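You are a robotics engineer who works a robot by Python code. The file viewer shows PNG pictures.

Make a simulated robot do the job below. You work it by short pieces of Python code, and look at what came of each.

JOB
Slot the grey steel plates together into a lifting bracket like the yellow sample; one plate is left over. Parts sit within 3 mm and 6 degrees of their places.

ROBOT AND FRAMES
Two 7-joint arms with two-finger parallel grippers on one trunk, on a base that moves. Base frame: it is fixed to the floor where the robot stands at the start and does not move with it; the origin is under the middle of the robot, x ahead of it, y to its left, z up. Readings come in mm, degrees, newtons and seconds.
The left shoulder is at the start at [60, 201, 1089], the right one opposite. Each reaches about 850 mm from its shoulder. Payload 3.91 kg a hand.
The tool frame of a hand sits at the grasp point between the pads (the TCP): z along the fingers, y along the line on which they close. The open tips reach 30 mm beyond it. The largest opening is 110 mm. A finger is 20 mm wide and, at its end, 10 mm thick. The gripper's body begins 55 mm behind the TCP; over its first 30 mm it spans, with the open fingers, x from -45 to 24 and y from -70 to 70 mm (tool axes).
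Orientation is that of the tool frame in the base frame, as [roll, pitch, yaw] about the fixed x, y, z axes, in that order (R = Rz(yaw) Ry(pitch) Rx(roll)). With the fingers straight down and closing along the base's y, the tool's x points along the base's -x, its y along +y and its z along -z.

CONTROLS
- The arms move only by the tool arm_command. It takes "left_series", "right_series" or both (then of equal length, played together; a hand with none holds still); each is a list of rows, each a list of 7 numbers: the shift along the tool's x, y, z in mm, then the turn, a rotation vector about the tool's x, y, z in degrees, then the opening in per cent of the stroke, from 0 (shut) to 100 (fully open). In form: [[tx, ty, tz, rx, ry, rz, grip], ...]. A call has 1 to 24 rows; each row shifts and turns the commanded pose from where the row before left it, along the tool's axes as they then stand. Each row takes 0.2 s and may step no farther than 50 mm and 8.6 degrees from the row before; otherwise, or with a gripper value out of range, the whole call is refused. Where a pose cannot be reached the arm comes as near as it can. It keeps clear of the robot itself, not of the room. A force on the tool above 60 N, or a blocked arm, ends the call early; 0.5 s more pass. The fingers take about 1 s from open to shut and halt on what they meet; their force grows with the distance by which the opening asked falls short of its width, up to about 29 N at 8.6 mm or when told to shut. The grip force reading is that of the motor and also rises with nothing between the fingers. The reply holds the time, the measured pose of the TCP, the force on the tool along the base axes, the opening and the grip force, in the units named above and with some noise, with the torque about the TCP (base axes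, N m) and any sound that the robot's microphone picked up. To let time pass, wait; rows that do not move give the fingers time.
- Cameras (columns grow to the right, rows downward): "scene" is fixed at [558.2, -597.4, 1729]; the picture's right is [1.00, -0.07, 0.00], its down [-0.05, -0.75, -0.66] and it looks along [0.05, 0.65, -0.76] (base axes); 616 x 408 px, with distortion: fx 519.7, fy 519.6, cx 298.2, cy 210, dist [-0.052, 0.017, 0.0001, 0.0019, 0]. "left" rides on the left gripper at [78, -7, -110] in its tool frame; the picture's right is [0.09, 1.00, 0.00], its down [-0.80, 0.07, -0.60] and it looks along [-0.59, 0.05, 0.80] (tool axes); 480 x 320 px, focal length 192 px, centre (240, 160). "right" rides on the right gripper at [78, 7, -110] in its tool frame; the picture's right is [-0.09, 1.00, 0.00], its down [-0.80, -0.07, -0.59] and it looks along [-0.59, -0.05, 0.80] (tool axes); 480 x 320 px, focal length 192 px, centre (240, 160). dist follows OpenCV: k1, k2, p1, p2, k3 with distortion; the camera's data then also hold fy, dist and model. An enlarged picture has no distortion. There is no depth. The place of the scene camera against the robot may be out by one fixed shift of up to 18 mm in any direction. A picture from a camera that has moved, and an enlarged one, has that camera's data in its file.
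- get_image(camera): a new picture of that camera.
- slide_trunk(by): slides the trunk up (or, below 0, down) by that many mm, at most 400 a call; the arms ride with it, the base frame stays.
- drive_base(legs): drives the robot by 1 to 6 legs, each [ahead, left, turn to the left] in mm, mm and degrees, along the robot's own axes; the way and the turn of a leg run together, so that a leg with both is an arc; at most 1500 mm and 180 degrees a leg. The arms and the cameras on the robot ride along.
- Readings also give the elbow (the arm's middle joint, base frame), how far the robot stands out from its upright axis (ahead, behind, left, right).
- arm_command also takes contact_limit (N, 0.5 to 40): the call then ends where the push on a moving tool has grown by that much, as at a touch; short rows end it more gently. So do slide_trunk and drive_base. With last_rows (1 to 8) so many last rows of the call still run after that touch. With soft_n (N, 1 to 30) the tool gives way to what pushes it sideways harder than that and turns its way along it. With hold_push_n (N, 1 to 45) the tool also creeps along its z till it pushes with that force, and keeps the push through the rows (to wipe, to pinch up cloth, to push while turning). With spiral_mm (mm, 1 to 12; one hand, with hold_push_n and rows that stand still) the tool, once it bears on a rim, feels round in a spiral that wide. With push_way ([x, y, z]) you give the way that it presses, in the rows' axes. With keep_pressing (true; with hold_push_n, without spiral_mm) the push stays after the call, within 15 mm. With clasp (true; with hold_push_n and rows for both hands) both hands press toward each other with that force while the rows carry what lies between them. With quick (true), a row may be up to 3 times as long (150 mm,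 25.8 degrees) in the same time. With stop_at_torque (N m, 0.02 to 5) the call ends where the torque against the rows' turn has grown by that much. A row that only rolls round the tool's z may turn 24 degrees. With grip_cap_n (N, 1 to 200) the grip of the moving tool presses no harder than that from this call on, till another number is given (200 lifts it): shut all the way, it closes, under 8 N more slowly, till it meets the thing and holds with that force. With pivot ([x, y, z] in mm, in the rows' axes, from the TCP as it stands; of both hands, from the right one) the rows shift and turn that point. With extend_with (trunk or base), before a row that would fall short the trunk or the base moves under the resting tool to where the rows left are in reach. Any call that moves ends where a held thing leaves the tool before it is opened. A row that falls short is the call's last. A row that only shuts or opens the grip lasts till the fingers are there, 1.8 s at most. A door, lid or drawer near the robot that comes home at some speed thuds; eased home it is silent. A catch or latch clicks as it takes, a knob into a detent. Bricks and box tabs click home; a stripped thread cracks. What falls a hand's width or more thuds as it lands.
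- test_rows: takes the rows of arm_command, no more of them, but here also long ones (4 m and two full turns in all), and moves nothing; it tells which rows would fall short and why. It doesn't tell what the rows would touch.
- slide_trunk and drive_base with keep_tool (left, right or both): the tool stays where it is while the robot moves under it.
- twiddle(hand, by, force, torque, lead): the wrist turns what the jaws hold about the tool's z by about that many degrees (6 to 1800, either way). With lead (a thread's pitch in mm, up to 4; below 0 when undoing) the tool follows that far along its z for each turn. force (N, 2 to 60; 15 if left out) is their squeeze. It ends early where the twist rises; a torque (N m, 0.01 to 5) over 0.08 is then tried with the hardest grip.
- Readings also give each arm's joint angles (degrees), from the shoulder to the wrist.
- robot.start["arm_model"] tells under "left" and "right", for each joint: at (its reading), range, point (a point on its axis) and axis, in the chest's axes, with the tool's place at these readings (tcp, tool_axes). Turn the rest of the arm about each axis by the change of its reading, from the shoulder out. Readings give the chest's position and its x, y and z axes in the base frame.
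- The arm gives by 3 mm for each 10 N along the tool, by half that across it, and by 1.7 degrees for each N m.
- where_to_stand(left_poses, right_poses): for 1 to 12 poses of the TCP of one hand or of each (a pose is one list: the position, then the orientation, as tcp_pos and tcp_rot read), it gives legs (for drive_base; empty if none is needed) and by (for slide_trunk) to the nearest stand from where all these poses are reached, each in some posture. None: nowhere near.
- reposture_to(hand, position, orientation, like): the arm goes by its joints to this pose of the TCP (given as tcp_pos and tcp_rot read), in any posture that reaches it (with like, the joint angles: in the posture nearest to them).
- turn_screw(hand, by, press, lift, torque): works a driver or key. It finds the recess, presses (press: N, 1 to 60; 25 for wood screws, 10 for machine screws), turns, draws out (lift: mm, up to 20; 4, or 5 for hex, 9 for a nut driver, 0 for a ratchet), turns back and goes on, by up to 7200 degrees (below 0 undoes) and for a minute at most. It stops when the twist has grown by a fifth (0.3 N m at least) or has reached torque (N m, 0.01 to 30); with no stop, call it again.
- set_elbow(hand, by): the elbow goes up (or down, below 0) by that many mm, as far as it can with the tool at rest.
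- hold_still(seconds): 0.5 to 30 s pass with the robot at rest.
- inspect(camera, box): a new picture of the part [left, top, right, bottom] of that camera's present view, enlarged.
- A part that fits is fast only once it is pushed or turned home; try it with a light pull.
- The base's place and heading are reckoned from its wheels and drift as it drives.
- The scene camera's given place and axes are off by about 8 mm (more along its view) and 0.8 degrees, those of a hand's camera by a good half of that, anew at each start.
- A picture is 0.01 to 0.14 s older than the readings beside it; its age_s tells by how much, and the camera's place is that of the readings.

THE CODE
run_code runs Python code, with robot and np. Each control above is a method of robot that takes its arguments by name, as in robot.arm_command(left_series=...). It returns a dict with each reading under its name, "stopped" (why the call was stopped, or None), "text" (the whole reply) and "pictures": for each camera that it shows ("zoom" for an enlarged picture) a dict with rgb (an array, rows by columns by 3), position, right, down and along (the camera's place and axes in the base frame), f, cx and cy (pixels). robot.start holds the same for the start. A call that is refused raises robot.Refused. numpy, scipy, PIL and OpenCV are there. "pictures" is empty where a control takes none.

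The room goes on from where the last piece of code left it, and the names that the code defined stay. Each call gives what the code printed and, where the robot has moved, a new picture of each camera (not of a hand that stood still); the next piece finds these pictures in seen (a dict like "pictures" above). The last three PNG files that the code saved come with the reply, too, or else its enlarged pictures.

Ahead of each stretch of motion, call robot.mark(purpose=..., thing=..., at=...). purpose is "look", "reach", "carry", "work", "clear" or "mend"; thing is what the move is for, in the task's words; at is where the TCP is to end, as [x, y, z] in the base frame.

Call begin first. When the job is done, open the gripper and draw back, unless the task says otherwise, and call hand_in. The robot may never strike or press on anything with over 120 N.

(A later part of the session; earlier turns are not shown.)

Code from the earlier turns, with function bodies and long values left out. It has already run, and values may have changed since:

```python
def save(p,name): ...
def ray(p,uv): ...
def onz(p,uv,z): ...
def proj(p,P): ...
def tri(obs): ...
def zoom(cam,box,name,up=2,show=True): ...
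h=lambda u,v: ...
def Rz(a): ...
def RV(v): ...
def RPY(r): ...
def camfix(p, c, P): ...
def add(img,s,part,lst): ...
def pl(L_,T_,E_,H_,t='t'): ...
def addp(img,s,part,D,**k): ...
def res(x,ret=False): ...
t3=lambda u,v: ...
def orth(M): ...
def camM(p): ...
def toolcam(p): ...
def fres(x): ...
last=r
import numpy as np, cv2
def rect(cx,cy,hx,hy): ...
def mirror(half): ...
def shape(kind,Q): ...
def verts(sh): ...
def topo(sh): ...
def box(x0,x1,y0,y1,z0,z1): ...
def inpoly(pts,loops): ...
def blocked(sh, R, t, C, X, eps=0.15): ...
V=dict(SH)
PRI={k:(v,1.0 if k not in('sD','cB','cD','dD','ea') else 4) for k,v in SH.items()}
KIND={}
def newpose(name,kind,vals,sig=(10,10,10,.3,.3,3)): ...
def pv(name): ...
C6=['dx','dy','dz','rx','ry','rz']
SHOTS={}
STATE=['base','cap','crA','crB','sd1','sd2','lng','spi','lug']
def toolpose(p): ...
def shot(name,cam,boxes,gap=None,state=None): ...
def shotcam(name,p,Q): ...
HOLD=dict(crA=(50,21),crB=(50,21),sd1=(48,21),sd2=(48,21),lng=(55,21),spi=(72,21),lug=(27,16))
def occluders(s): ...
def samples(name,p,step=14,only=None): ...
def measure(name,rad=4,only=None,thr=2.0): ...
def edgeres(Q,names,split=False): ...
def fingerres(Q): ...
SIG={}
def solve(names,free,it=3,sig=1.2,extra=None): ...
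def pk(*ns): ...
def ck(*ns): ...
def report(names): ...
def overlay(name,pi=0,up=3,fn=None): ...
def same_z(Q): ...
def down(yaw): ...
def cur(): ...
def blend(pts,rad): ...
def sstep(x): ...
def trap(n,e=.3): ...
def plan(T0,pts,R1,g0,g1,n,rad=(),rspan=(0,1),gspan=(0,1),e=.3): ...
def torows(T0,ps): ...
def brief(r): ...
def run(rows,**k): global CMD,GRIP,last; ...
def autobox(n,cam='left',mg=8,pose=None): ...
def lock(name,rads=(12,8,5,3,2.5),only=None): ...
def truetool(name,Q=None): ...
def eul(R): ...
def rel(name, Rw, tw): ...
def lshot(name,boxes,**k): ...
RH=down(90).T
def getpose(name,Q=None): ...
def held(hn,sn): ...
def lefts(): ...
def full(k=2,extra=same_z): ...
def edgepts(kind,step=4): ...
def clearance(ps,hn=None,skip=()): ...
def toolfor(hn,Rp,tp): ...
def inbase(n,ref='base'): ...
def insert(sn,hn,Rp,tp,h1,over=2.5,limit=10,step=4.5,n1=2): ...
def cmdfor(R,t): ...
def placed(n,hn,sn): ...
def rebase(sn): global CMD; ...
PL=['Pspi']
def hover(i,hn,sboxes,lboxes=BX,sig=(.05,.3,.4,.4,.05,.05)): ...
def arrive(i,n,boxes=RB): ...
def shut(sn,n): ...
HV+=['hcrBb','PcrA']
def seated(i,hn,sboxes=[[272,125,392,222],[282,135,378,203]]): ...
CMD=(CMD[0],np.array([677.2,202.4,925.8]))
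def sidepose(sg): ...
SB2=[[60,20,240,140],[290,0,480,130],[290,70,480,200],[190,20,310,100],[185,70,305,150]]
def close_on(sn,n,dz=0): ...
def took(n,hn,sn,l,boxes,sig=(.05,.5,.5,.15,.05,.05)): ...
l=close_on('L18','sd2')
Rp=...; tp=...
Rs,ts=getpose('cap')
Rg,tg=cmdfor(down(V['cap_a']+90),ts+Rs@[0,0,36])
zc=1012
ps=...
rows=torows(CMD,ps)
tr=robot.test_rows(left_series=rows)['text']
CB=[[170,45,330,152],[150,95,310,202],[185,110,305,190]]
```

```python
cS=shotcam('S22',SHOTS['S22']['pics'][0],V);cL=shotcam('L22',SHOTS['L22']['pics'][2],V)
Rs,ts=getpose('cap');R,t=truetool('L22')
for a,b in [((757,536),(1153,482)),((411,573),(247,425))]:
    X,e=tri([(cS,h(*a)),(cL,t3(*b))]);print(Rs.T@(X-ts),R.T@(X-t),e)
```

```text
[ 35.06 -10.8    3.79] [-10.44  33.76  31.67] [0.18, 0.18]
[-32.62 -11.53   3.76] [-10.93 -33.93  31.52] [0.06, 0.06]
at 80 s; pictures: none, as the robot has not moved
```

```python
rebase('L22');l=np.array([0,0.7,32.95])
Rg,tg=cmdfor(down(V['cap_a']+90),ts+Rs@l)
run(torows(CMD,[(Rg,tg,60)])+[[0,0,0,0,0,0,0]])
took('cap','hcap','L23',l,CB+[[290,50,480,200]],sig=(.15,1,1,.3,.15,.15))
shot('S23','scene',[[295,230,370,295]],state=['hcap@L23'])
for rad in (4,2.5): measure('S23',rad);measure('L23',2.5);solve(['L23','S23'],pk('hcap')+ck('L23'))
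report(['L23','S23']);print(pv('hcap'));inbase('hcap@L23','cap')
overlay('L23',2);overlay('S23',0,2)
```

```text
{'stopped': None, 'clock': 81.1, 'left_tcp_pos': [636.5, -8.1, 901.7], 'left_tcp_rot': [179.9, 0.0, 92.7], 'left_contact_force': [-1.7, -1.0, 1.2], 'left_ft_torque': [-0.07, -0.05, -0.07], 'left_finger_gap': 55.6, 'left_gripper_force': 29.1, 'left_joint angles': [45.6, 19.0, -16.6, 109.3, -7.7, 34.9, -76.8]} ["left joints allow a turn about the tool's z of: [140.0, -310.0]"]
cmd [637.89  -8.37 900.61] [-180.     0.    92.5]
L23 [637.13  -8.34 902.82] [179.83  -0.    92.79]
Traceback (most recent call last):
  File "code16", line 5, in lock
    for rad in rads: measure(name,rad,only); solve([name],ck(name))
                                             ~~~~~^^^^^^^^^^^^^^^^^
  File "code13", line 174, in solve
    e,o=f(x); r0=np.r_[e,o]; J=np.stack([(np.concatenate(f(x+np.eye(len(x))[i]*1e-3))-r0)/1e-3 for i in range(len(x))],1)
        ~^^^
  File "code13", line 171, in f
    Q=dict(V);Q.update(zip(free,x)); e=edgeres(Q,names)/sig
                                       ~~~~~~~^^^^^^^^^
  File "code13", line 165, in edgeres
    return (r,lab) if split else np.concatenate(r)
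                                 ~~~~~~~~~~~~~~^^^
ValueError: need at least one array to concatenate
at 81 s; pictures: scene, left, 245_zoom.png, 246_zoom.png, 247_zoom.png
```

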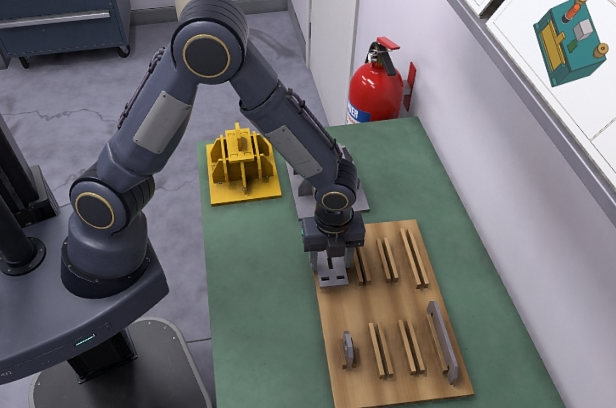

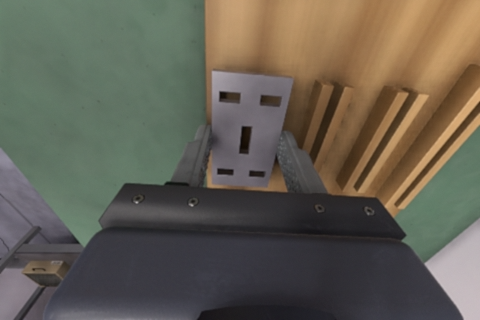

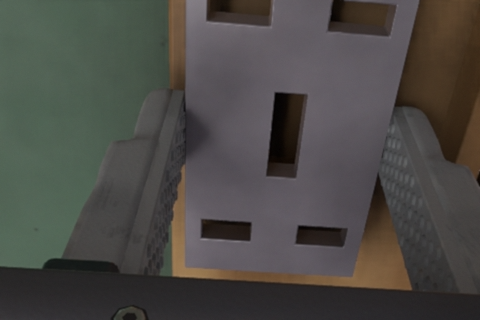

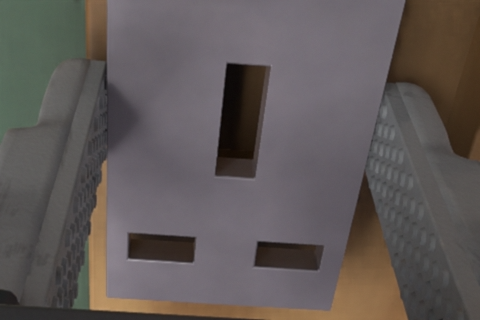

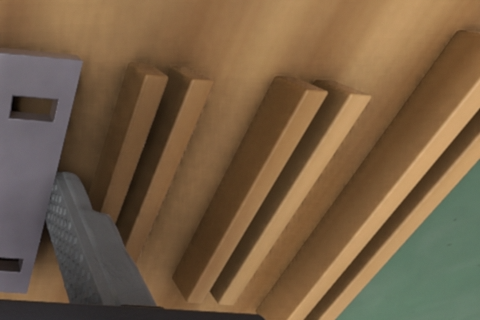

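```python
for j in C6: PRI['L23_'+j]=(0,.7 if j[0]=='d' else .1);V['L23_'+j]=0.
newpose('hcap','cap',(0,-.7,-33.5,0,0,0),(.2,1,1,.3,.2,.2))
shot('S23','scene',[[295,230,370,295]],state=['hcap@L23'])
for rad in (8,5,3,2.5): measure('S23',min(rad,6));measure('L23',rad);solve(['L23','S23'],pk('hcap')+ck('L23'))
report(['L23','S23']);print(pv('hcap'));inbase('hcap@L23','cap');print(truetool('L23')[1]-CMD[1])
overlay('L23',2);overlay('S23',0,2)
```

```text
L23 hcap@L23:305/0.20 [-0.16 -0.17 -0.23  0.01  0.01 -0.02]
S23 hcap@L23:76/0.27 []
[  0.03  -0.18 -33.81   0.02   0.08  -0.15]
hcap@L23 in cap [-0.75 -0.57  0.82] [ 0.04 -0.08 -0.01]
[-0.93 -0.14  1.98]
at 81 s; pictures: ov_L23_2.png, ov_S23_0.png
```

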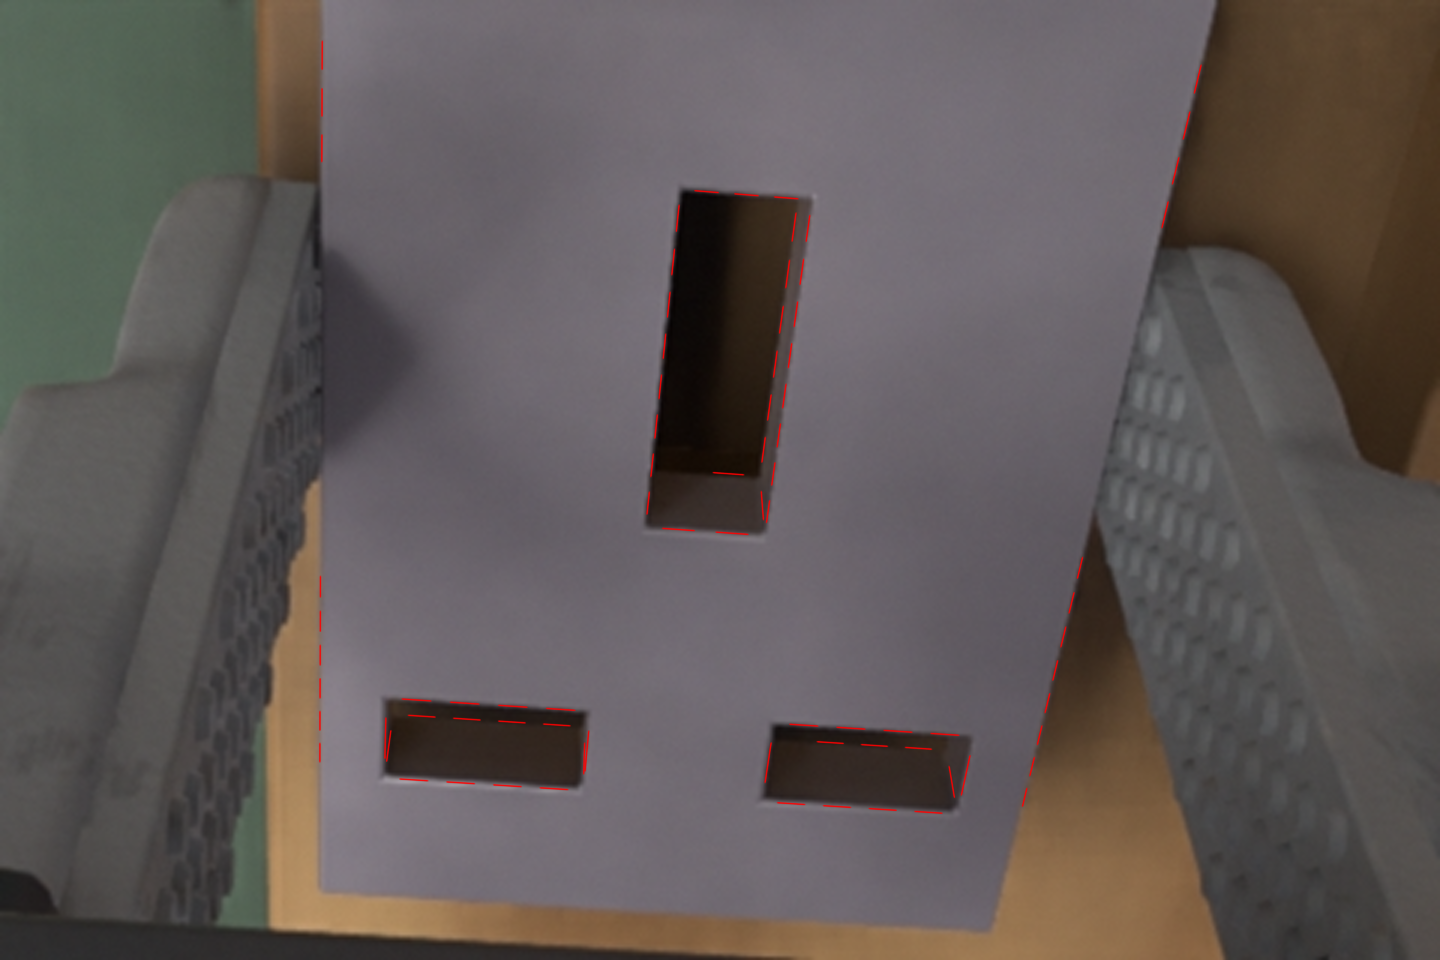

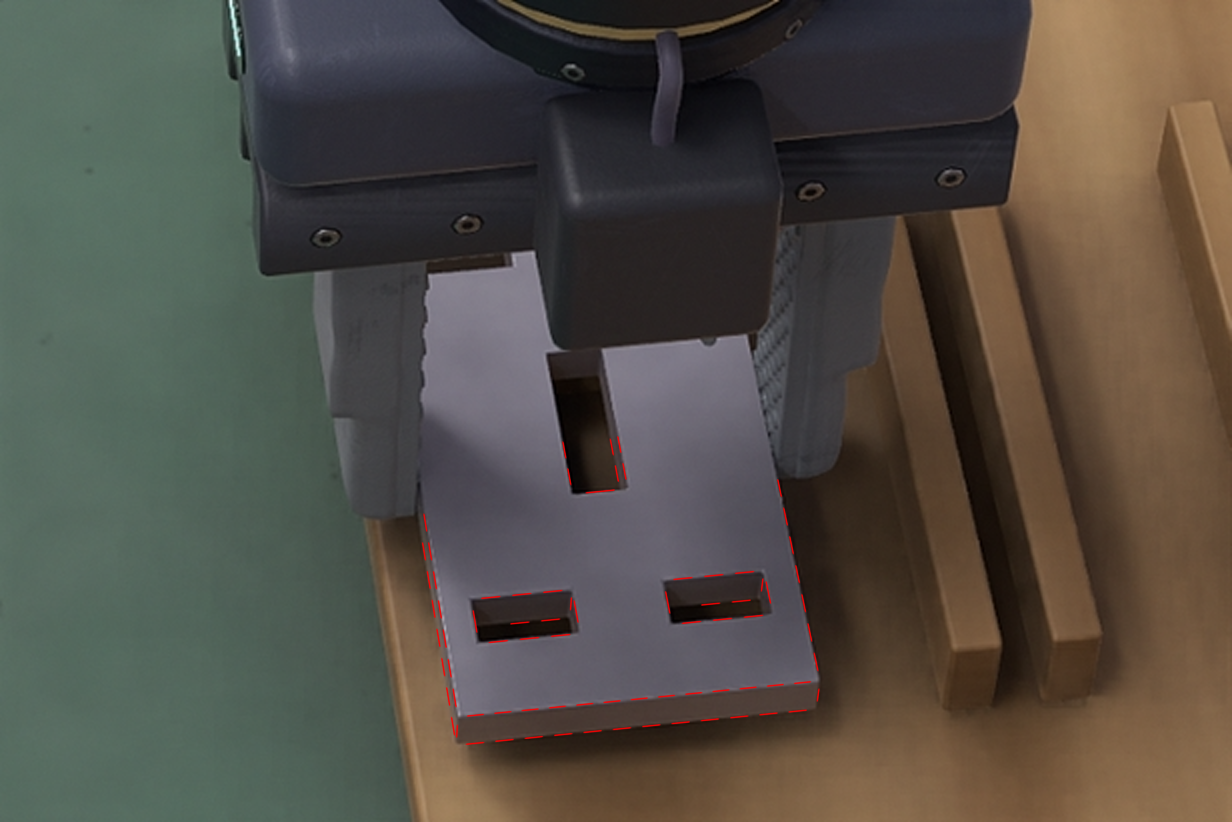

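```python
def cappose():
    pts=[];a=[]
    for n in('PcrB','PcrA'):
        R,t=getpose(n);pts.append(t+R@[0,0,74]);a.append(V[n+'_a']-90)
    d=pts[1]-pts[0];c=(pts[0]+pts[1])/2;c[2]-=4
    return Rz(.7*(np.degrees(np.arctan2(d[1],d[0]))-90)+.3*np.mean(a)),c
Rp,tp=cappose()
Rg,tg=cmdfor(*toolfor('hcap',Rp,tp+[0,0,14]))
zc=1005
ps=plan(CMD,[np.r_[CMD[1][:2],zc],np.r_[tg[:2],zc],tg],Rg,0,0,18,rad=[(80,80),(80,40)],rspan=(.3,.85),e=.38)
clearance(ps,'hcap');rows=torows(CMD,ps);print(np.abs(np.array(rows)).max(0),tg);tr=robot.test_rows(left_series=rows)['text'];print(tr)
if tr.startswith('every'):
    robot.mark(purpose='carry',thing='grey cap plate',at=[float(x) for x in tg-[0,0,14]])
    run(rows)
    BX=[[110,0,280,113],[220,0,390,113],[110,85,280,198],[220,85,390,198],[190,40,310,120],[185,110,305,190]]
    hover(24,'hcap',[[272,125,392,222],[282,133,378,201]],BX,sig=(.2,.4,.5,.5,.3,.2))
    overlay('L24',4);overlay('L24',5);overlay('S24',1,2)
    Rp,tp=cappose();R_,t_=getpose('hcapb@L24');print('err',Rp.T@(t_-tp),eul(Rp.T@R_))
```

```text
HcrA:18 HcrA:18 HcrA:22 HcrA:36 HcrA:55 HcrA:74 Pspi:75 Pspi:59 Pspi:46 Pspi:43 PcrB:37 PcrB:35 PcrB:34 PcrB:31 PcrB:25 PcrB:17 PcrB:9 PcrB:6
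[25.08  3.6  20.95  0.01  0.    0.38  0.  ] [653.6  234.37 975.69]
every row is in reach
{'stopped': None, 'clock': 85.1, 'left_tcp_pos': [652.2, 235.9, 976.0], 'left_tcp_rot': [179.9, -0.3, 95.8], 'left_contact_force': [-0.1, -0.1, -3.9], 'left_ft_torque': [0.05, 0.0, 0.02], 'left_finger_gap': 55.6, 'left_gripper_force': 29.3, 'left_joint angles': [71.9, 16.6, -29.2, 91.2, 13.3, 54.6, -123.3]} ["left joints allow a turn about the tool's z of: [50.0, -330.0]"]
cmd [653.6  234.37 975.69] [179.92   0.02  95.75]
L24 [652.27 236.44 977.17] [179.89  -0.25  95.93]
L24 base:80/0.11 Pspi:98/0.21 PcrA:115/0.27 Psd1:101/0.23 Psd2:89/0.22 hcapb@L24:488/0.31 PcrB:7/0.57 [ 0.1  -0.76 -0.22  0.03  0.11 -0.06]
S24 base:165/0.13 Pspi:58/0.13 PcrA:74/0.14 PcrB:134/0.24 Psd1:58/0.09 Psd2:75/0.26 hcapb@L24:122/0.34 []
base [653.17 234.58 857.81  -0.    -0.     5.83]
hcapb [  0.03  -0.16 -33.9    0.1    0.08  -0.09] [-0.    0.01 -0.09  0.08  0.    0.06]
Pspi in base [0.24 0.45 0.44] [ 0.04  0.19 -0.11]
PcrA in base [ 0.71 35.73  0.27] [ 0.04 -0.04 90.13]
PcrB in base [  0.5  -34.43   0.4 ] [-0.1  -0.07 89.95]
Psd1 in base [38.88  0.38 20.28] [ 0.01 -0.06  0.  ]
Psd2 in base [-37.22   0.88  20.05] [-0.01  0.15 -0.09]
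hcapb@L24 in base [-0.65  1.2  85.23] [ 0.4   0.07 -0.06]
true-cmd [-1.23  1.32  1.25] [179.99  -0.3   95.87]
err [-1.22  0.61 14.89] [0.4  0.07 0.16]
at 85 s; pictures: scene, left, ov_L24_4.png, ov_L24_5.png, ov_S24_1.png
```

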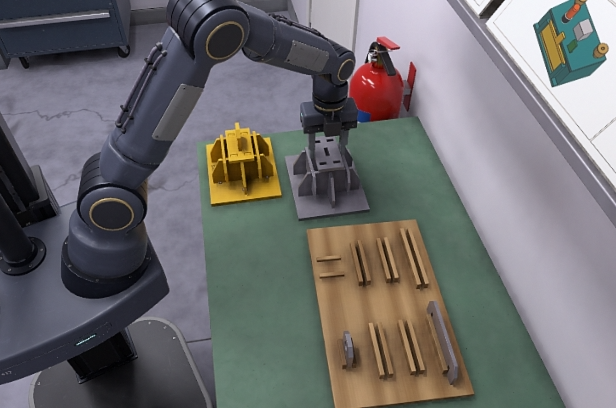

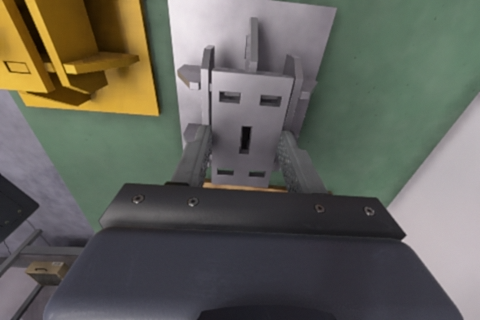

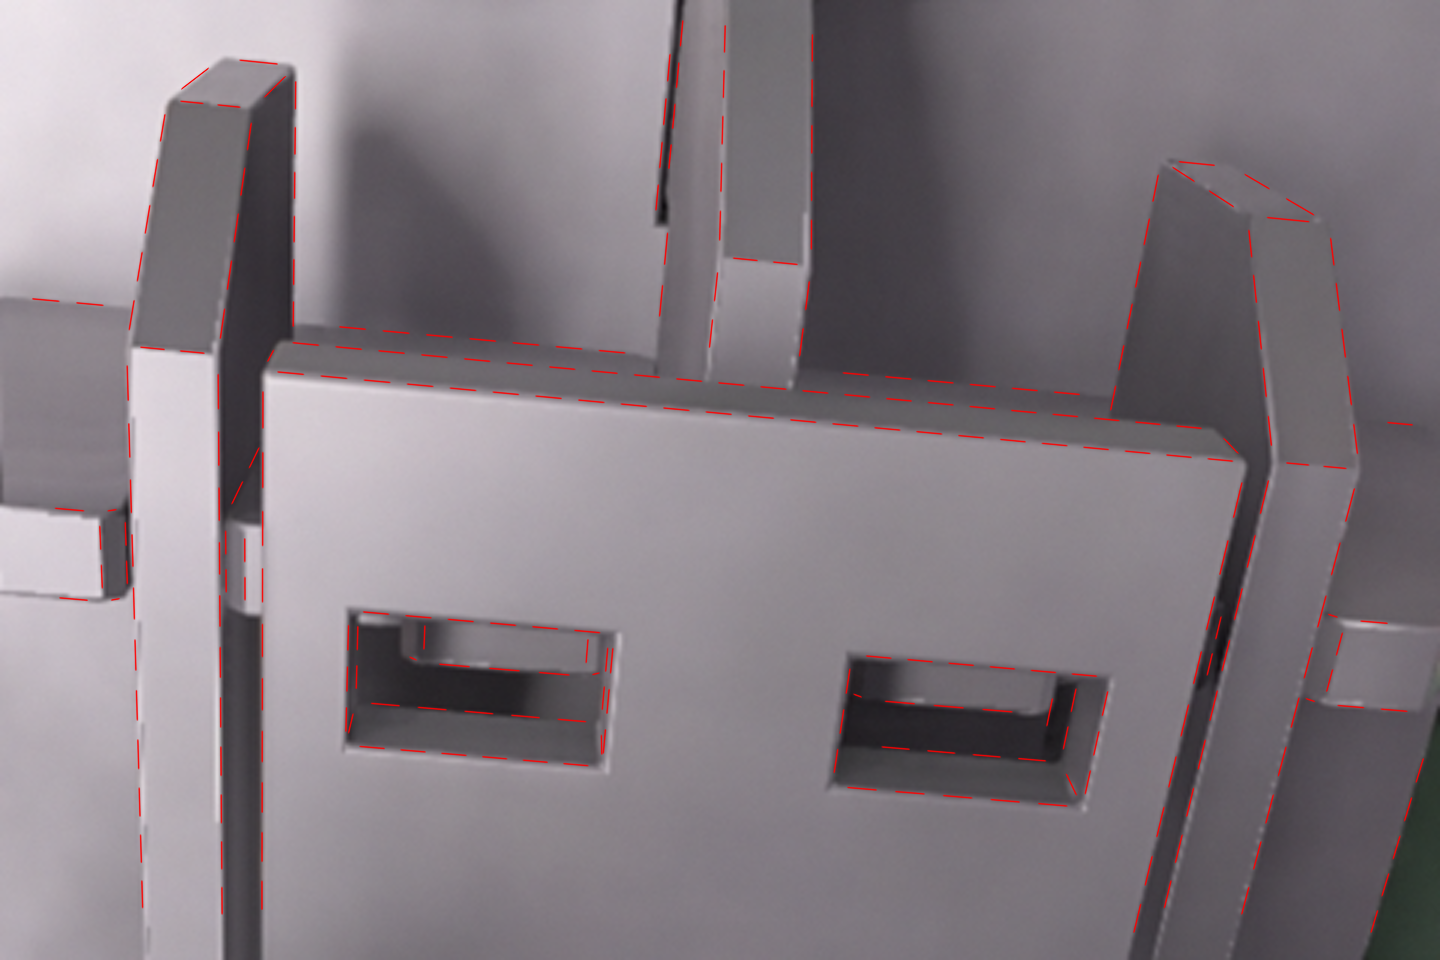

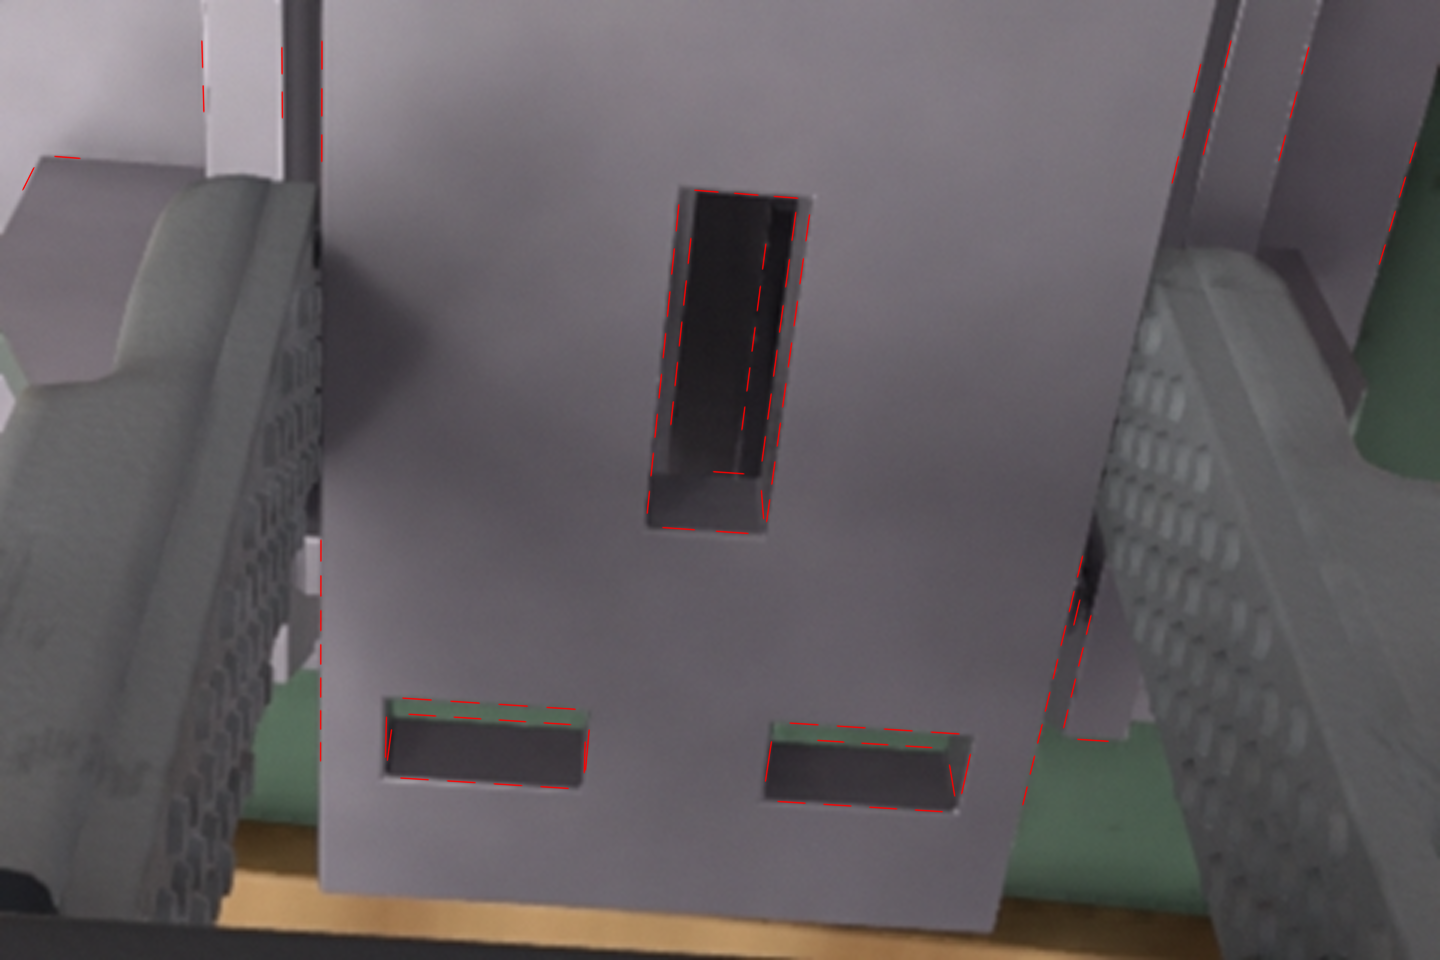

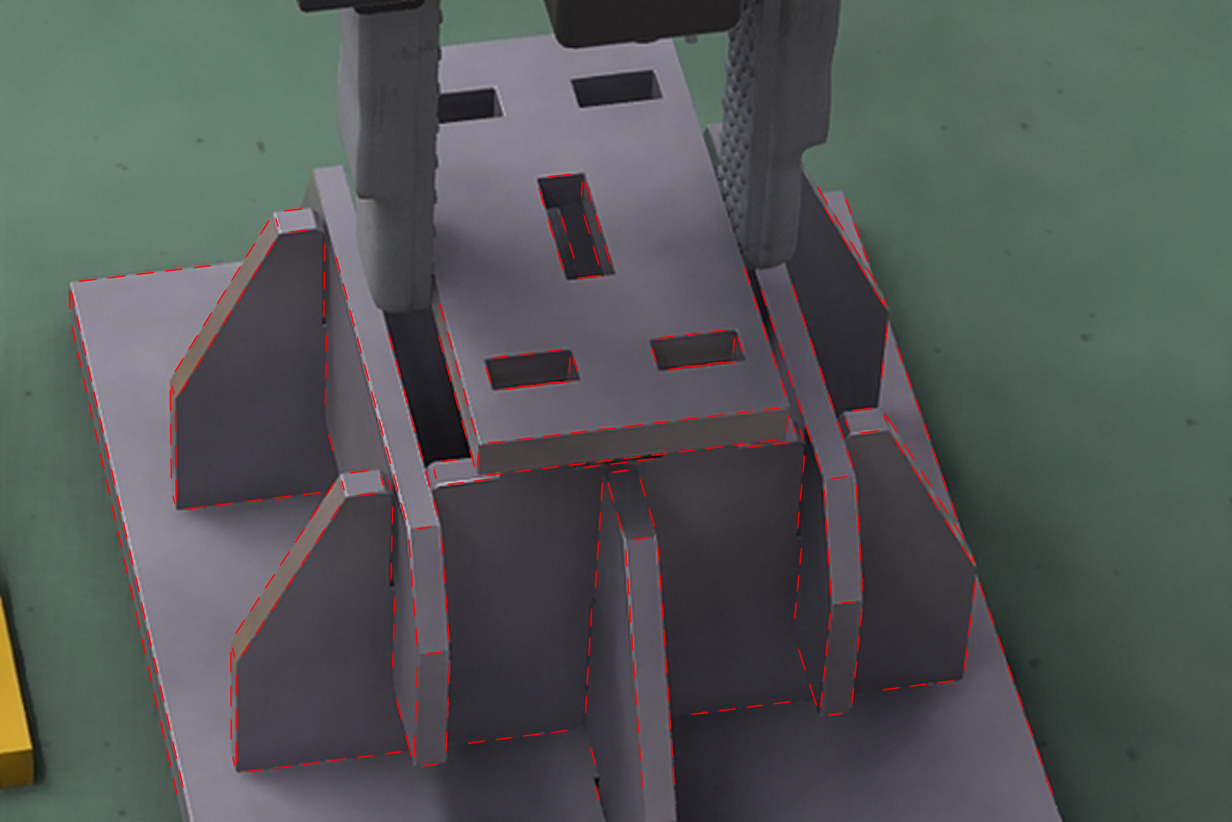

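```python
insert('L24','hcapb',Rp@RV([.12,0,0]),tp+Rp@[-.3,.2,0],10,step=3,limit=8,over=2.2)
seated(25,'hcapb')
```

```text
seat tcp [653.27 235.53 962.05] 7
{'stopped': None, 'clock': 87.0, 'left_tcp_pos': [652.7, 235.5, 961.3], 'left_tcp_rot': [179.9, 0.0, 95.9], 'left_contact_force': [-1.8, -1.4, 2.3], 'left_ft_torque': [0.08, -0.04, 0.0], 'left_finger_gap': 55.6, 'left_gripper_force': 29.1, 'left_joint angles': [72.8, 18.6, -28.6, 91.3, 14.9, 52.9, -124.3]} ["left joints allow a turn about the tool's z of: [50.0, -330.0]"]
cmd [654.5  234.21 958.6 ] [179.85   0.3   95.59]
L25 [654.15 233.52 961.34] [179.83   0.09  96.  ]
L25 base:68/0.11 Pspi:106/0.20 PcrA:187/0.26 Psd2:107/0.17 hcapb@L25:418/0.29 Psd1:92/0.27 PcrB:57/0.46 [-0.63  1.65  0.6   0.1   0.03 -0.1 ]
S25 base:164/0.14 Pspi:48/0.15 PcrA:50/0.14 PcrB:146/0.26 Psd1:48/0.16 Psd2:63/0.25 hcapb@L25:104/0.21 []
Pspi in base [0.23 0.36 0.52] [ 0.06  0.03 -0.06]
PcrA in base [ 0.71 35.7   0.43] [-0.14 -0.05 90.15]
PcrB in base [  0.47 -34.34   0.32] [-0.06  0.   90.  ]
Psd1 in base [38.83  0.27 20.36] [-0.   -0.24  0.03]
Psd2 in base [-37.26   0.86  20.36] [ 0.02  0.02 -0.04]
hcapb@L25 in base [ 0.53  0.4  70.22] [ 0.11 -0.07 -0.02]
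true-cmd [-0.98  0.96  3.34]
at 87 s; pictures: scene, left, ov_L25_5.png, ov_S25_1.png
```

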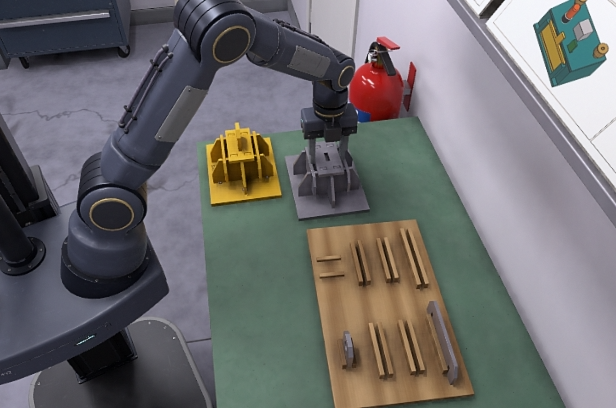

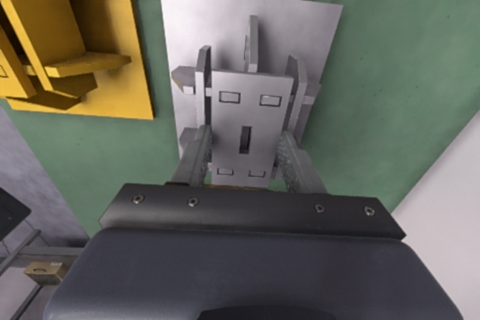

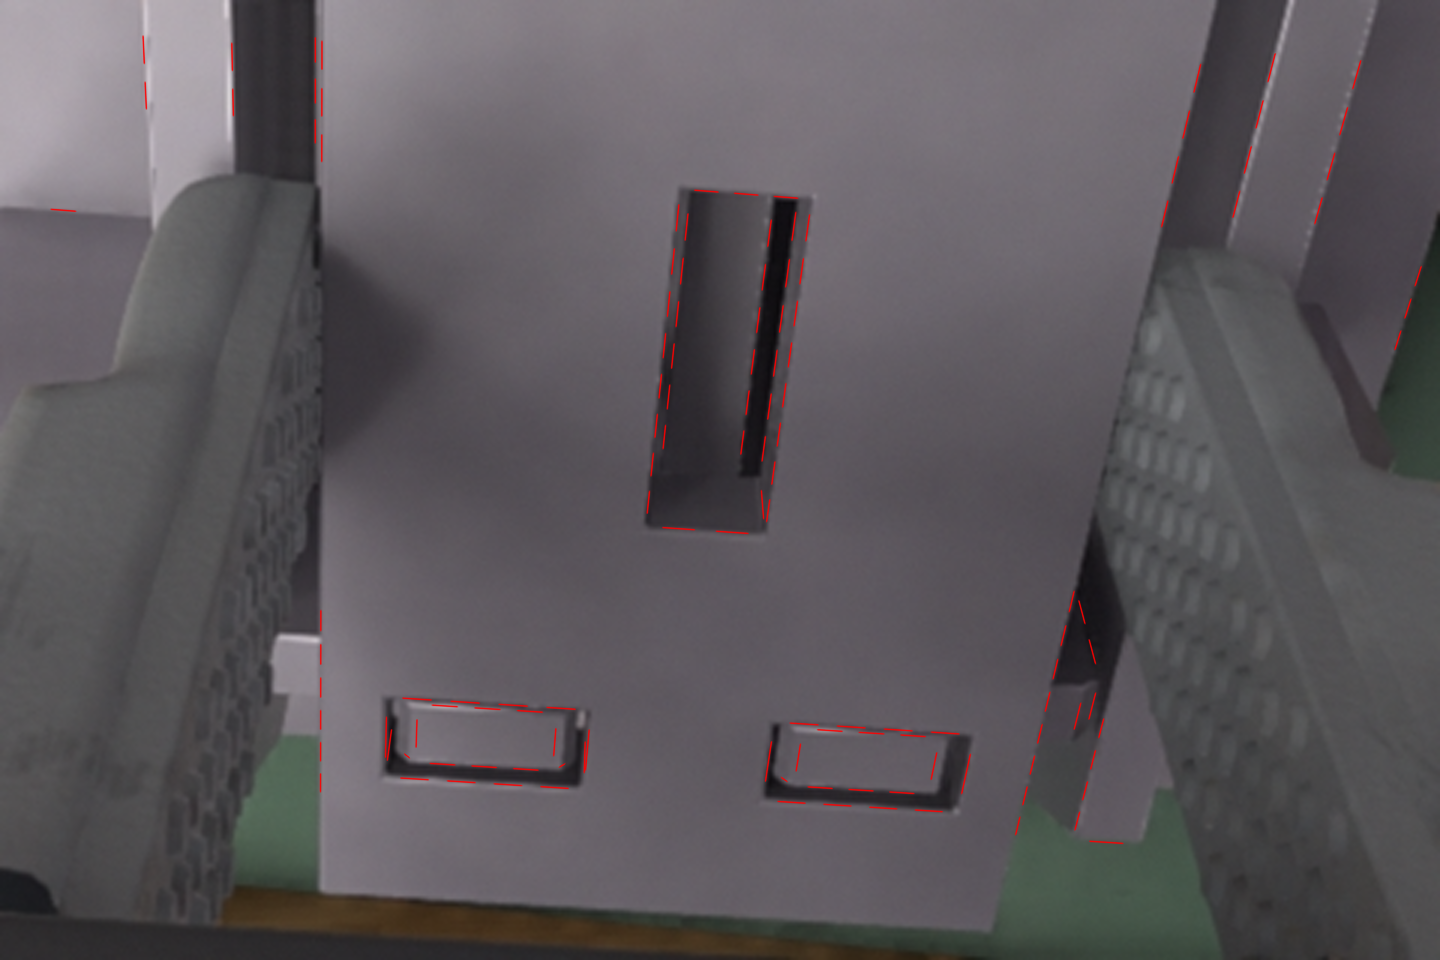

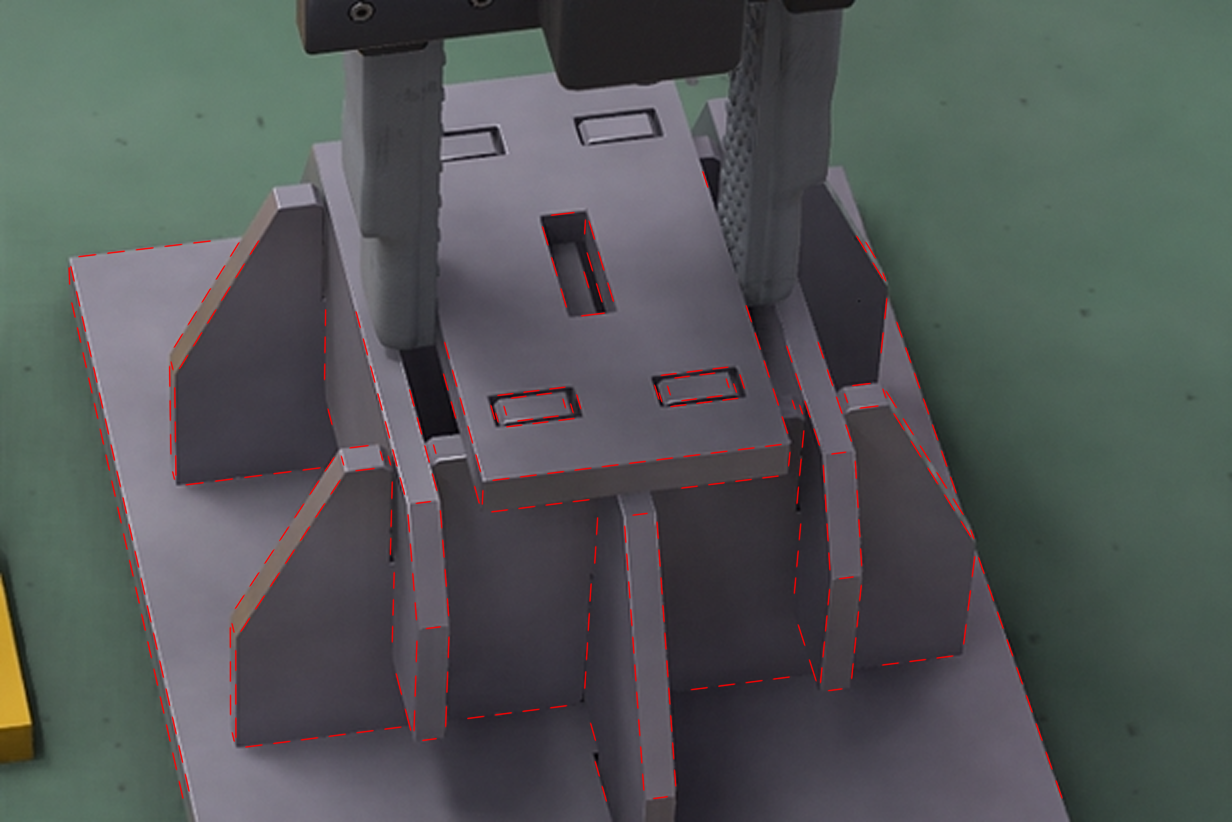

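```python
placed('Pcap','hcapb','L25');PL.append('Pcap')
robot.mark(purpose='clear',thing='grey cap plate',at=[float(x) for x in CMD[1]+[0,0,40]])
run([[0,0,-1.5,0,0,0,61],[0,0,0,0,0,0,61]])
assert last['left_finger_gap']>62
Rs,ts=getpose('lug');Rg,tg=cmdfor(down(V['lug_a']+90),ts+Rs@[0,.5,52]);tg=tg+[.8,.3,0]
zc=1018
ps=plan(CMD,[np.r_[CMD[1][:2],zc],np.r_[tg[:2],zc-15],tg],Rg,61,20,20,rad=[(42,100),(100,50)],rspan=(.25,.8),gspan=(.3,.7),e=.35)
clearance(ps);rows=torows(CMD,ps);print(np.abs(np.array(rows)).max(0));tr=robot.test_rows(left_series=rows)['text'];print(tr)
LB=[[200,80,290,140],[195,125,285,185],[330,40,480,140],[330,100,480,200]]
if tr.startswith('every'):
    robot.mark(purpose='reach',thing='grey lifting eye plate',at=[float(x) for x in tg])
    run(rows);arrive(26,'lug',LB);overlay('L26',0);overlay('L26',1)
```

```text
{'stopped': None, 'clock': 87.9, 'left_tcp_pos': [653.5, 234.8, 961.2], 'left_tcp_rot': [179.9, 0.0, 95.8], 'left_contact_force': [0.7, 1.0, -0.6], 'left_ft_torque': [-0.02, -0.02, -0.01], 'left_finger_gap': 66.4, 'left_gripper_force': 0.1, 'left_joint angles': [72.6, 18.5, -28.6, 91.4, 14.7, 52.9, -124.1]} ["left joints allow a turn about the tool's z of: [50.0, -330.0]"]
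cmd [654.49 234.22 960.1 ] [179.85   0.3   95.59]
Pcap:5 Pcap:11 Pcap:28 Pcap:41 Pcap:47 Pcap:56 Pspi:64 Pspi:84 HcrA:102 HcrA:101 HcrA:100 HcrA:99 lug:85 lug:61 lug:45 lug:28 lug:7 lug:6 lug:6 lug:6
[35.13  3.92 23.42  0.02  0.03  0.33 61.  ]
every row is in reach
{'stopped': None, 'clock': 92.3, 'left_tcp_pos': [645.4, -197.0, 918.7], 'left_tcp_rot': [-179.9, -0.2, 92.9], 'left_contact_force': [-0.5, -0.6, -1.0], 'left_ft_torque': [0.01, -0.01, -0.01], 'left_finger_gap': 21.4, 'left_gripper_force': 0.1, 'left_joint angles': [25.7, 29.5, -10.0, 94.6, -16.4, 46.1, -45.4]} ["left joints allow a turn about the tool's z of: [150.0, -270.0]"]
cmd [ 647.27 -198.15  918.71] [180.     0.    92.48]
L26 [ 644.81 -198.76  918.31] [179.93  -0.15  92.86]
L26 lug:82/0.16 lng:52/0.48 [ 0.72  1.28  0.09 -0.05 -0.05 -0.  ]
true-cmd [-1.75  0.67 -0.31] [179.88  -0.1   92.86] part in tool [  0.74  -0.6  -51.39] [-0.1   0.11 -0.24]
at 92 s; pictures: scene, left, ov_L26_0.png, ov_L26_1.png
```

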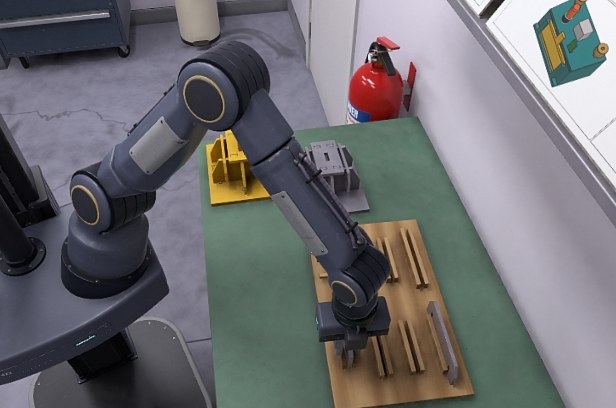

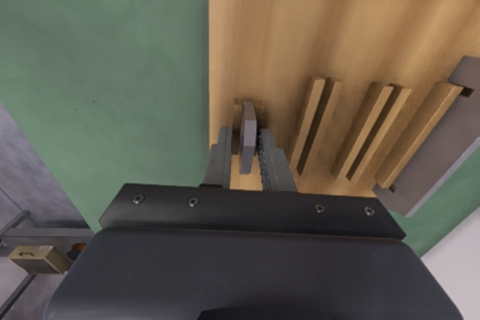

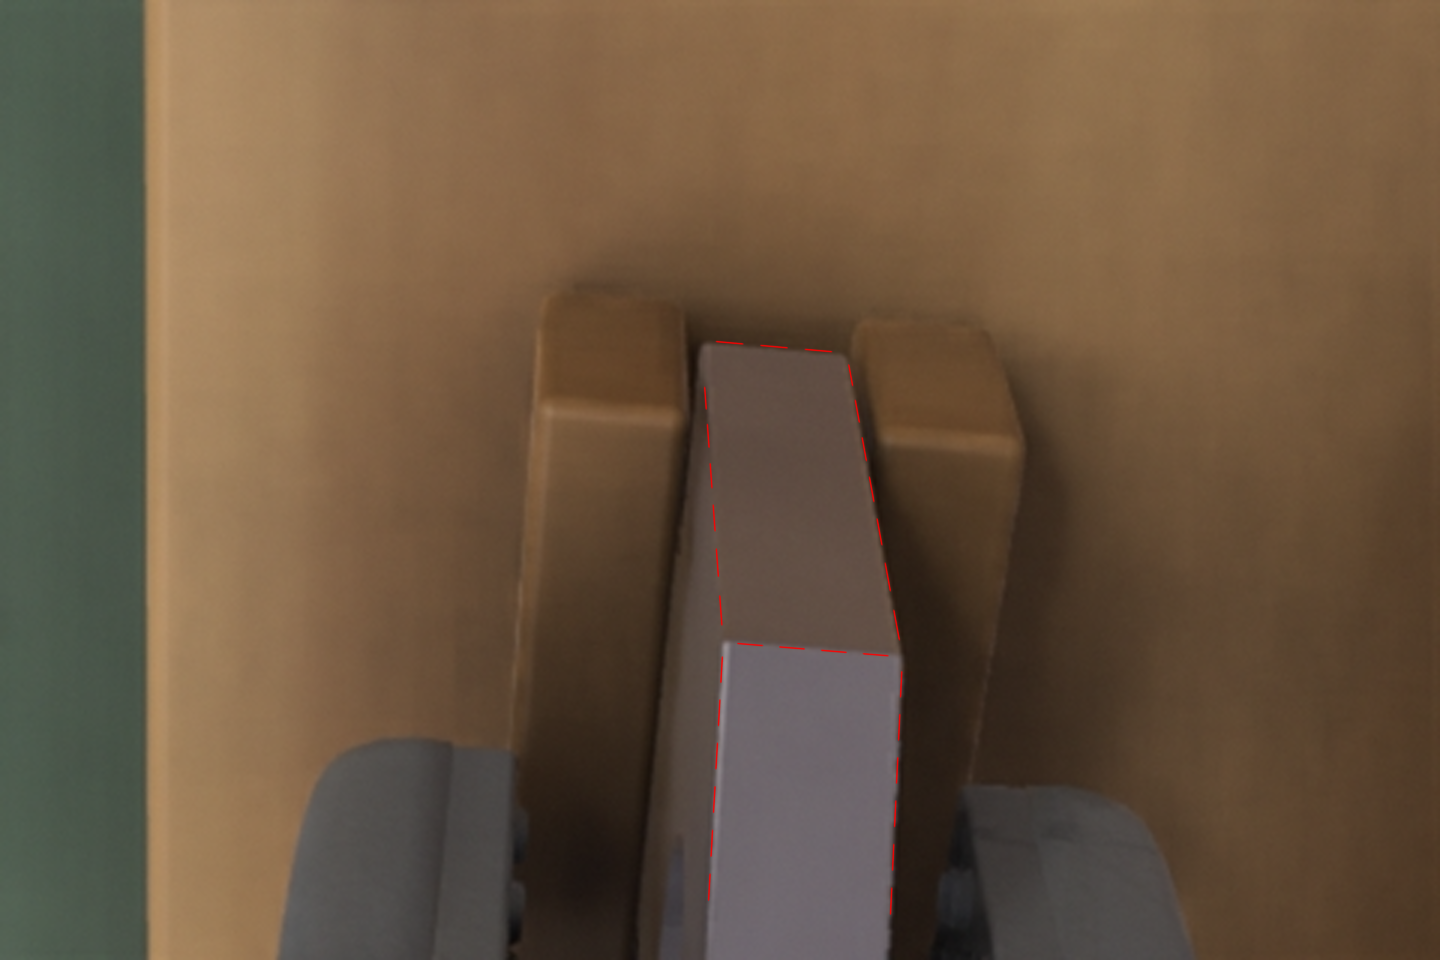

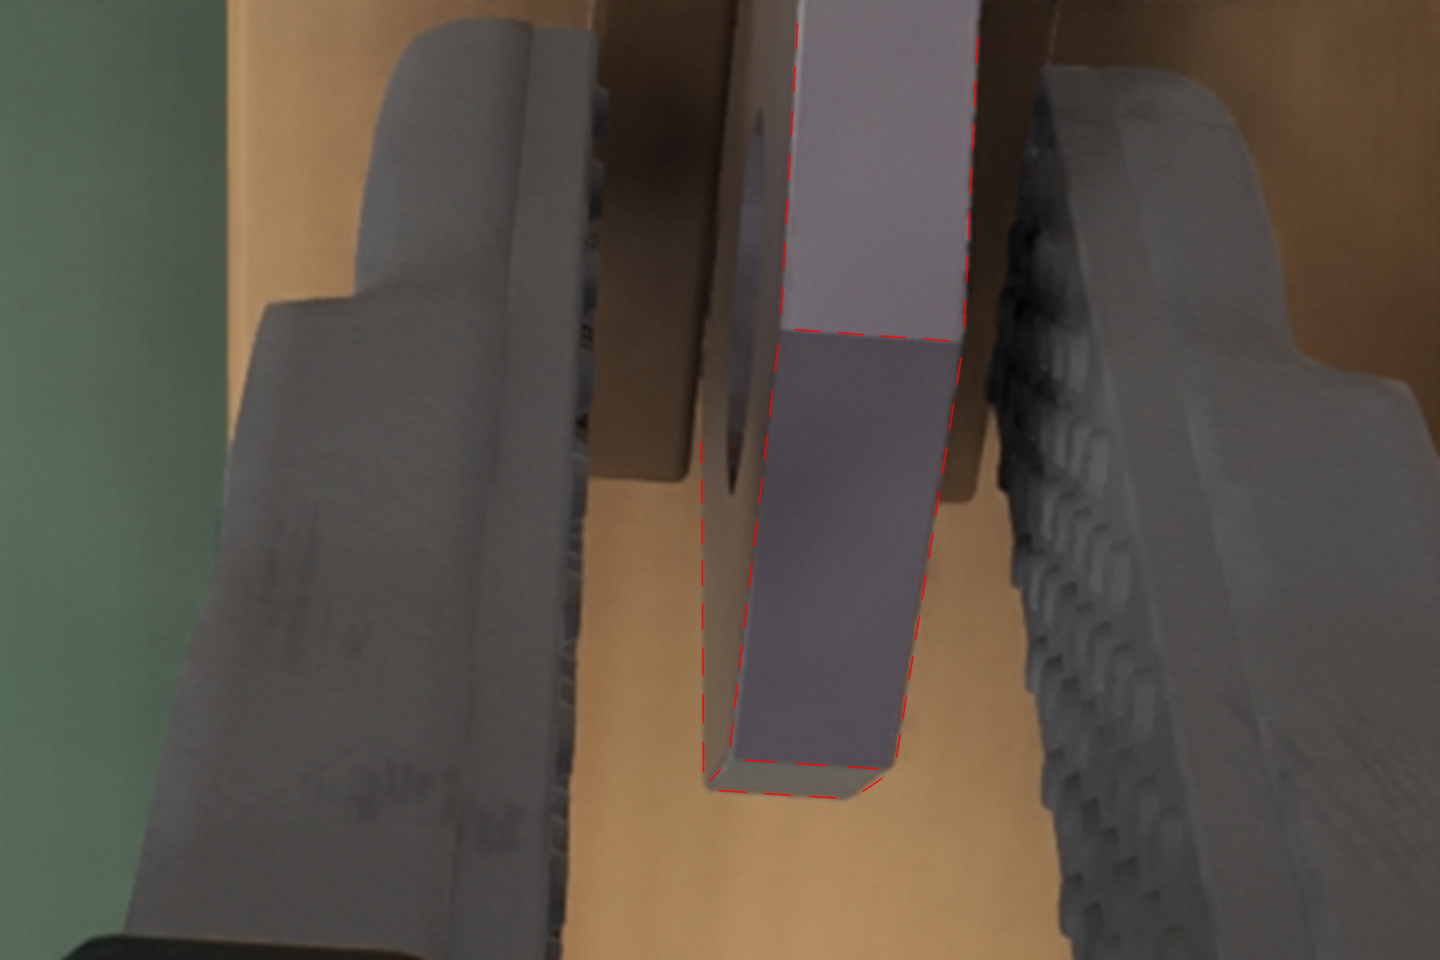

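```python
l=close_on('L26','lug')
took('lug','hlug','L27',l,LB)
assert 6.5<last['left_finger_gap']<9
rebase('L27')
def lugpose():
    R,t=getpose('Pcap');return Rz(V['Pcap_a']),t+[0,0,V['kt']]
Rp,tp=lugpose()
Rg,tg=cmdfor(*toolfor('hlug',Rp,tp+[0,0,7+6]));tg=tg+[0.3,.3,0]
zc=1042
ps=plan(CMD,[np.r_[CMD[1][:2],zc-15],np.r_[tg[:2],zc],tg],Rg,0,0,20,rad=[(70,100),(80,40)],rspan=(.3,.85),e=.35)
clearance(ps,'hlug');rows=torows(CMD,ps);print(np.abs(np.array(rows)).max(0),tg);tr=robot.test_rows(left_series=rows)['text'];print(tr)
if tr.startswith('every'):
    robot.mark(purpose='carry',thing='grey lifting eye plate',at=[float(x) for x in tg-[0,0,13]])
    run(rows)
    BX=[[130,0,280,100],[220,0,370,100],[130,85,280,185],[220,85,370,185],[195,60,305,133],[190,115,300,188]]
    hover(28,'hlug',[[272,125,392,222],[282,128,378,196]],BX)
    overlay('L28',4);overlay('L28',5);overlay('S28',1,2)
    Rp,tp=lugpose();R_,t_=getpose('hlugb@L28');print('err',Rp.T@(t_-tp),eul(Rp.T@R_))
```

```text
{'stopped': None, 'clock': 93.1, 'left_tcp_pos': [646.3, -197.3, 918.6], 'left_tcp_rot': [-180.0, -0.2, 92.5], 'left_contact_force': [0.1, -0.6, 0.9], 'left_ft_torque': [-0.04, 0.0, 0.0], 'left_finger_gap': 8.0, 'left_gripper_force': 28.9, 'left_joint angles': [25.8, 29.5, -9.9, 94.3, -16.4, 46.3, -45.9]} ["left joints allow a turn about the tool's z of: [150.0, -270.0]"]
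cmd [ 646.47 -198.44  918.1 ] [180.    -0.    92.48]
L27 [ 646.46 -197.16  918.34] [179.95  -0.19  92.41]
prior [ -0.28  -0.27 -52.15] [-0.13  0.07  0.21]
L27 hlug@L27:47/0.27 lng:52/0.50 [ 0.15 -0.61  0.8  -0.06 -0.02 -0.  ]
hlug [  0.    -0.39 -52.11  -0.18   0.01   0.  ] [0.04 0.16 0.34 0.12 0.04 0.05]
hlug@L27 in lug [ 0.29 -0.1   0.03] [-0.05 -0.05 -0.21]
Hlug:0 Hlug:0 Hlug:18 Hlug:43 Hlug:69 Hlug:86 Hsd2:100 HcrA:100 HcrA:99 HcrA:100 HcrA:100 Pspi:86 Pspi:64 Pspi:52 Pcap:45 Pcap:42 Pcap:34 Pcap:21 Pcap:10 Pcap:6
[35.52  3.41 25.71  0.01  0.01  0.36  0.  ] [ 654.01  234.55 1000.84]
every row is in reach
{'stopped': None, 'clock': 97.4, 'left_tcp_pos': [655.1, 235.9, 998.6], 'left_tcp_rot': [-179.9, 0.0, 95.7], 'left_contact_force': [0.6, 0.4, -1.6], 'left_ft_torque': [0.01, 0.04, -0.01], 'left_finger_gap': 8.0, 'left_gripper_force': 29.4, 'left_joint angles': [69.0, 15.3, -32.8, 88.9, 13.4, 58.8, -123.5]} ["left joints allow a turn about the tool's z of: [50.0, -330.0]"]
cmd [ 654.01  234.55 1000.84] [179.99  -0.18  95.67]
L28 [ 653.58  236.96 1001.09] [-179.92   -0.     95.65]
L28 base:123/0.06 Pspi:70/0.19 PcrA:128/0.29 Psd1:108/0.31 Psd2:149/0.15 Pcap:295/0.27 PcrB:55/0.13 hlugb@L28:108/0.22 [ 1.02  0.1  -1.02  0.02  0.06 -0.05]
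S28 base:158/0.15 Pspi:40/0.19 PcrA:109/0.15 PcrB:144/0.27 Psd1:79/0.12 Psd2:90/0.16 Pcap:144/0.15 hlugb@L28:33/0.28 []
base [653.19 234.55 857.81  -0.    -0.     5.8 ]
hlugb [ -0.02  -0.49 -52.07  -0.37   0.01   0.02] [-0.02 -0.1   0.04 -0.19 -0.    0.02]
Pspi in base [0.26 0.47 0.39] [ 0.01  0.09 -0.1 ]
PcrA in base [ 0.69 35.76  0.37] [-0.07 -0.05 90.12]
PcrB in base [  0.48 -34.31   0.33] [-0.04  0.   89.99]
Psd1 in base [38.87  0.42 20.46] [ 0.02 -0.2   0.03]
Psd2 in base [-37.23   0.97  20.26] [ 0.01  0.06 -0.  ]
Pcap in base [ 0.53  0.53 70.26] [ 0.24 -0.24 -0.06]
hlugb@L28 in base [ 1.51  1.88 90.18] [-0.34  0.15 -0.19]
true-cmd [ 0.59  2.5  -0.77] [-179.86   -0.02   95.59]
err [ 0.98  1.35 11.92] [-0.34  0.15 -0.13]
at 97 s; pictures: scene, left, ov_L28_4.png, ov_L28_5.png, ov_S28_1.png
```

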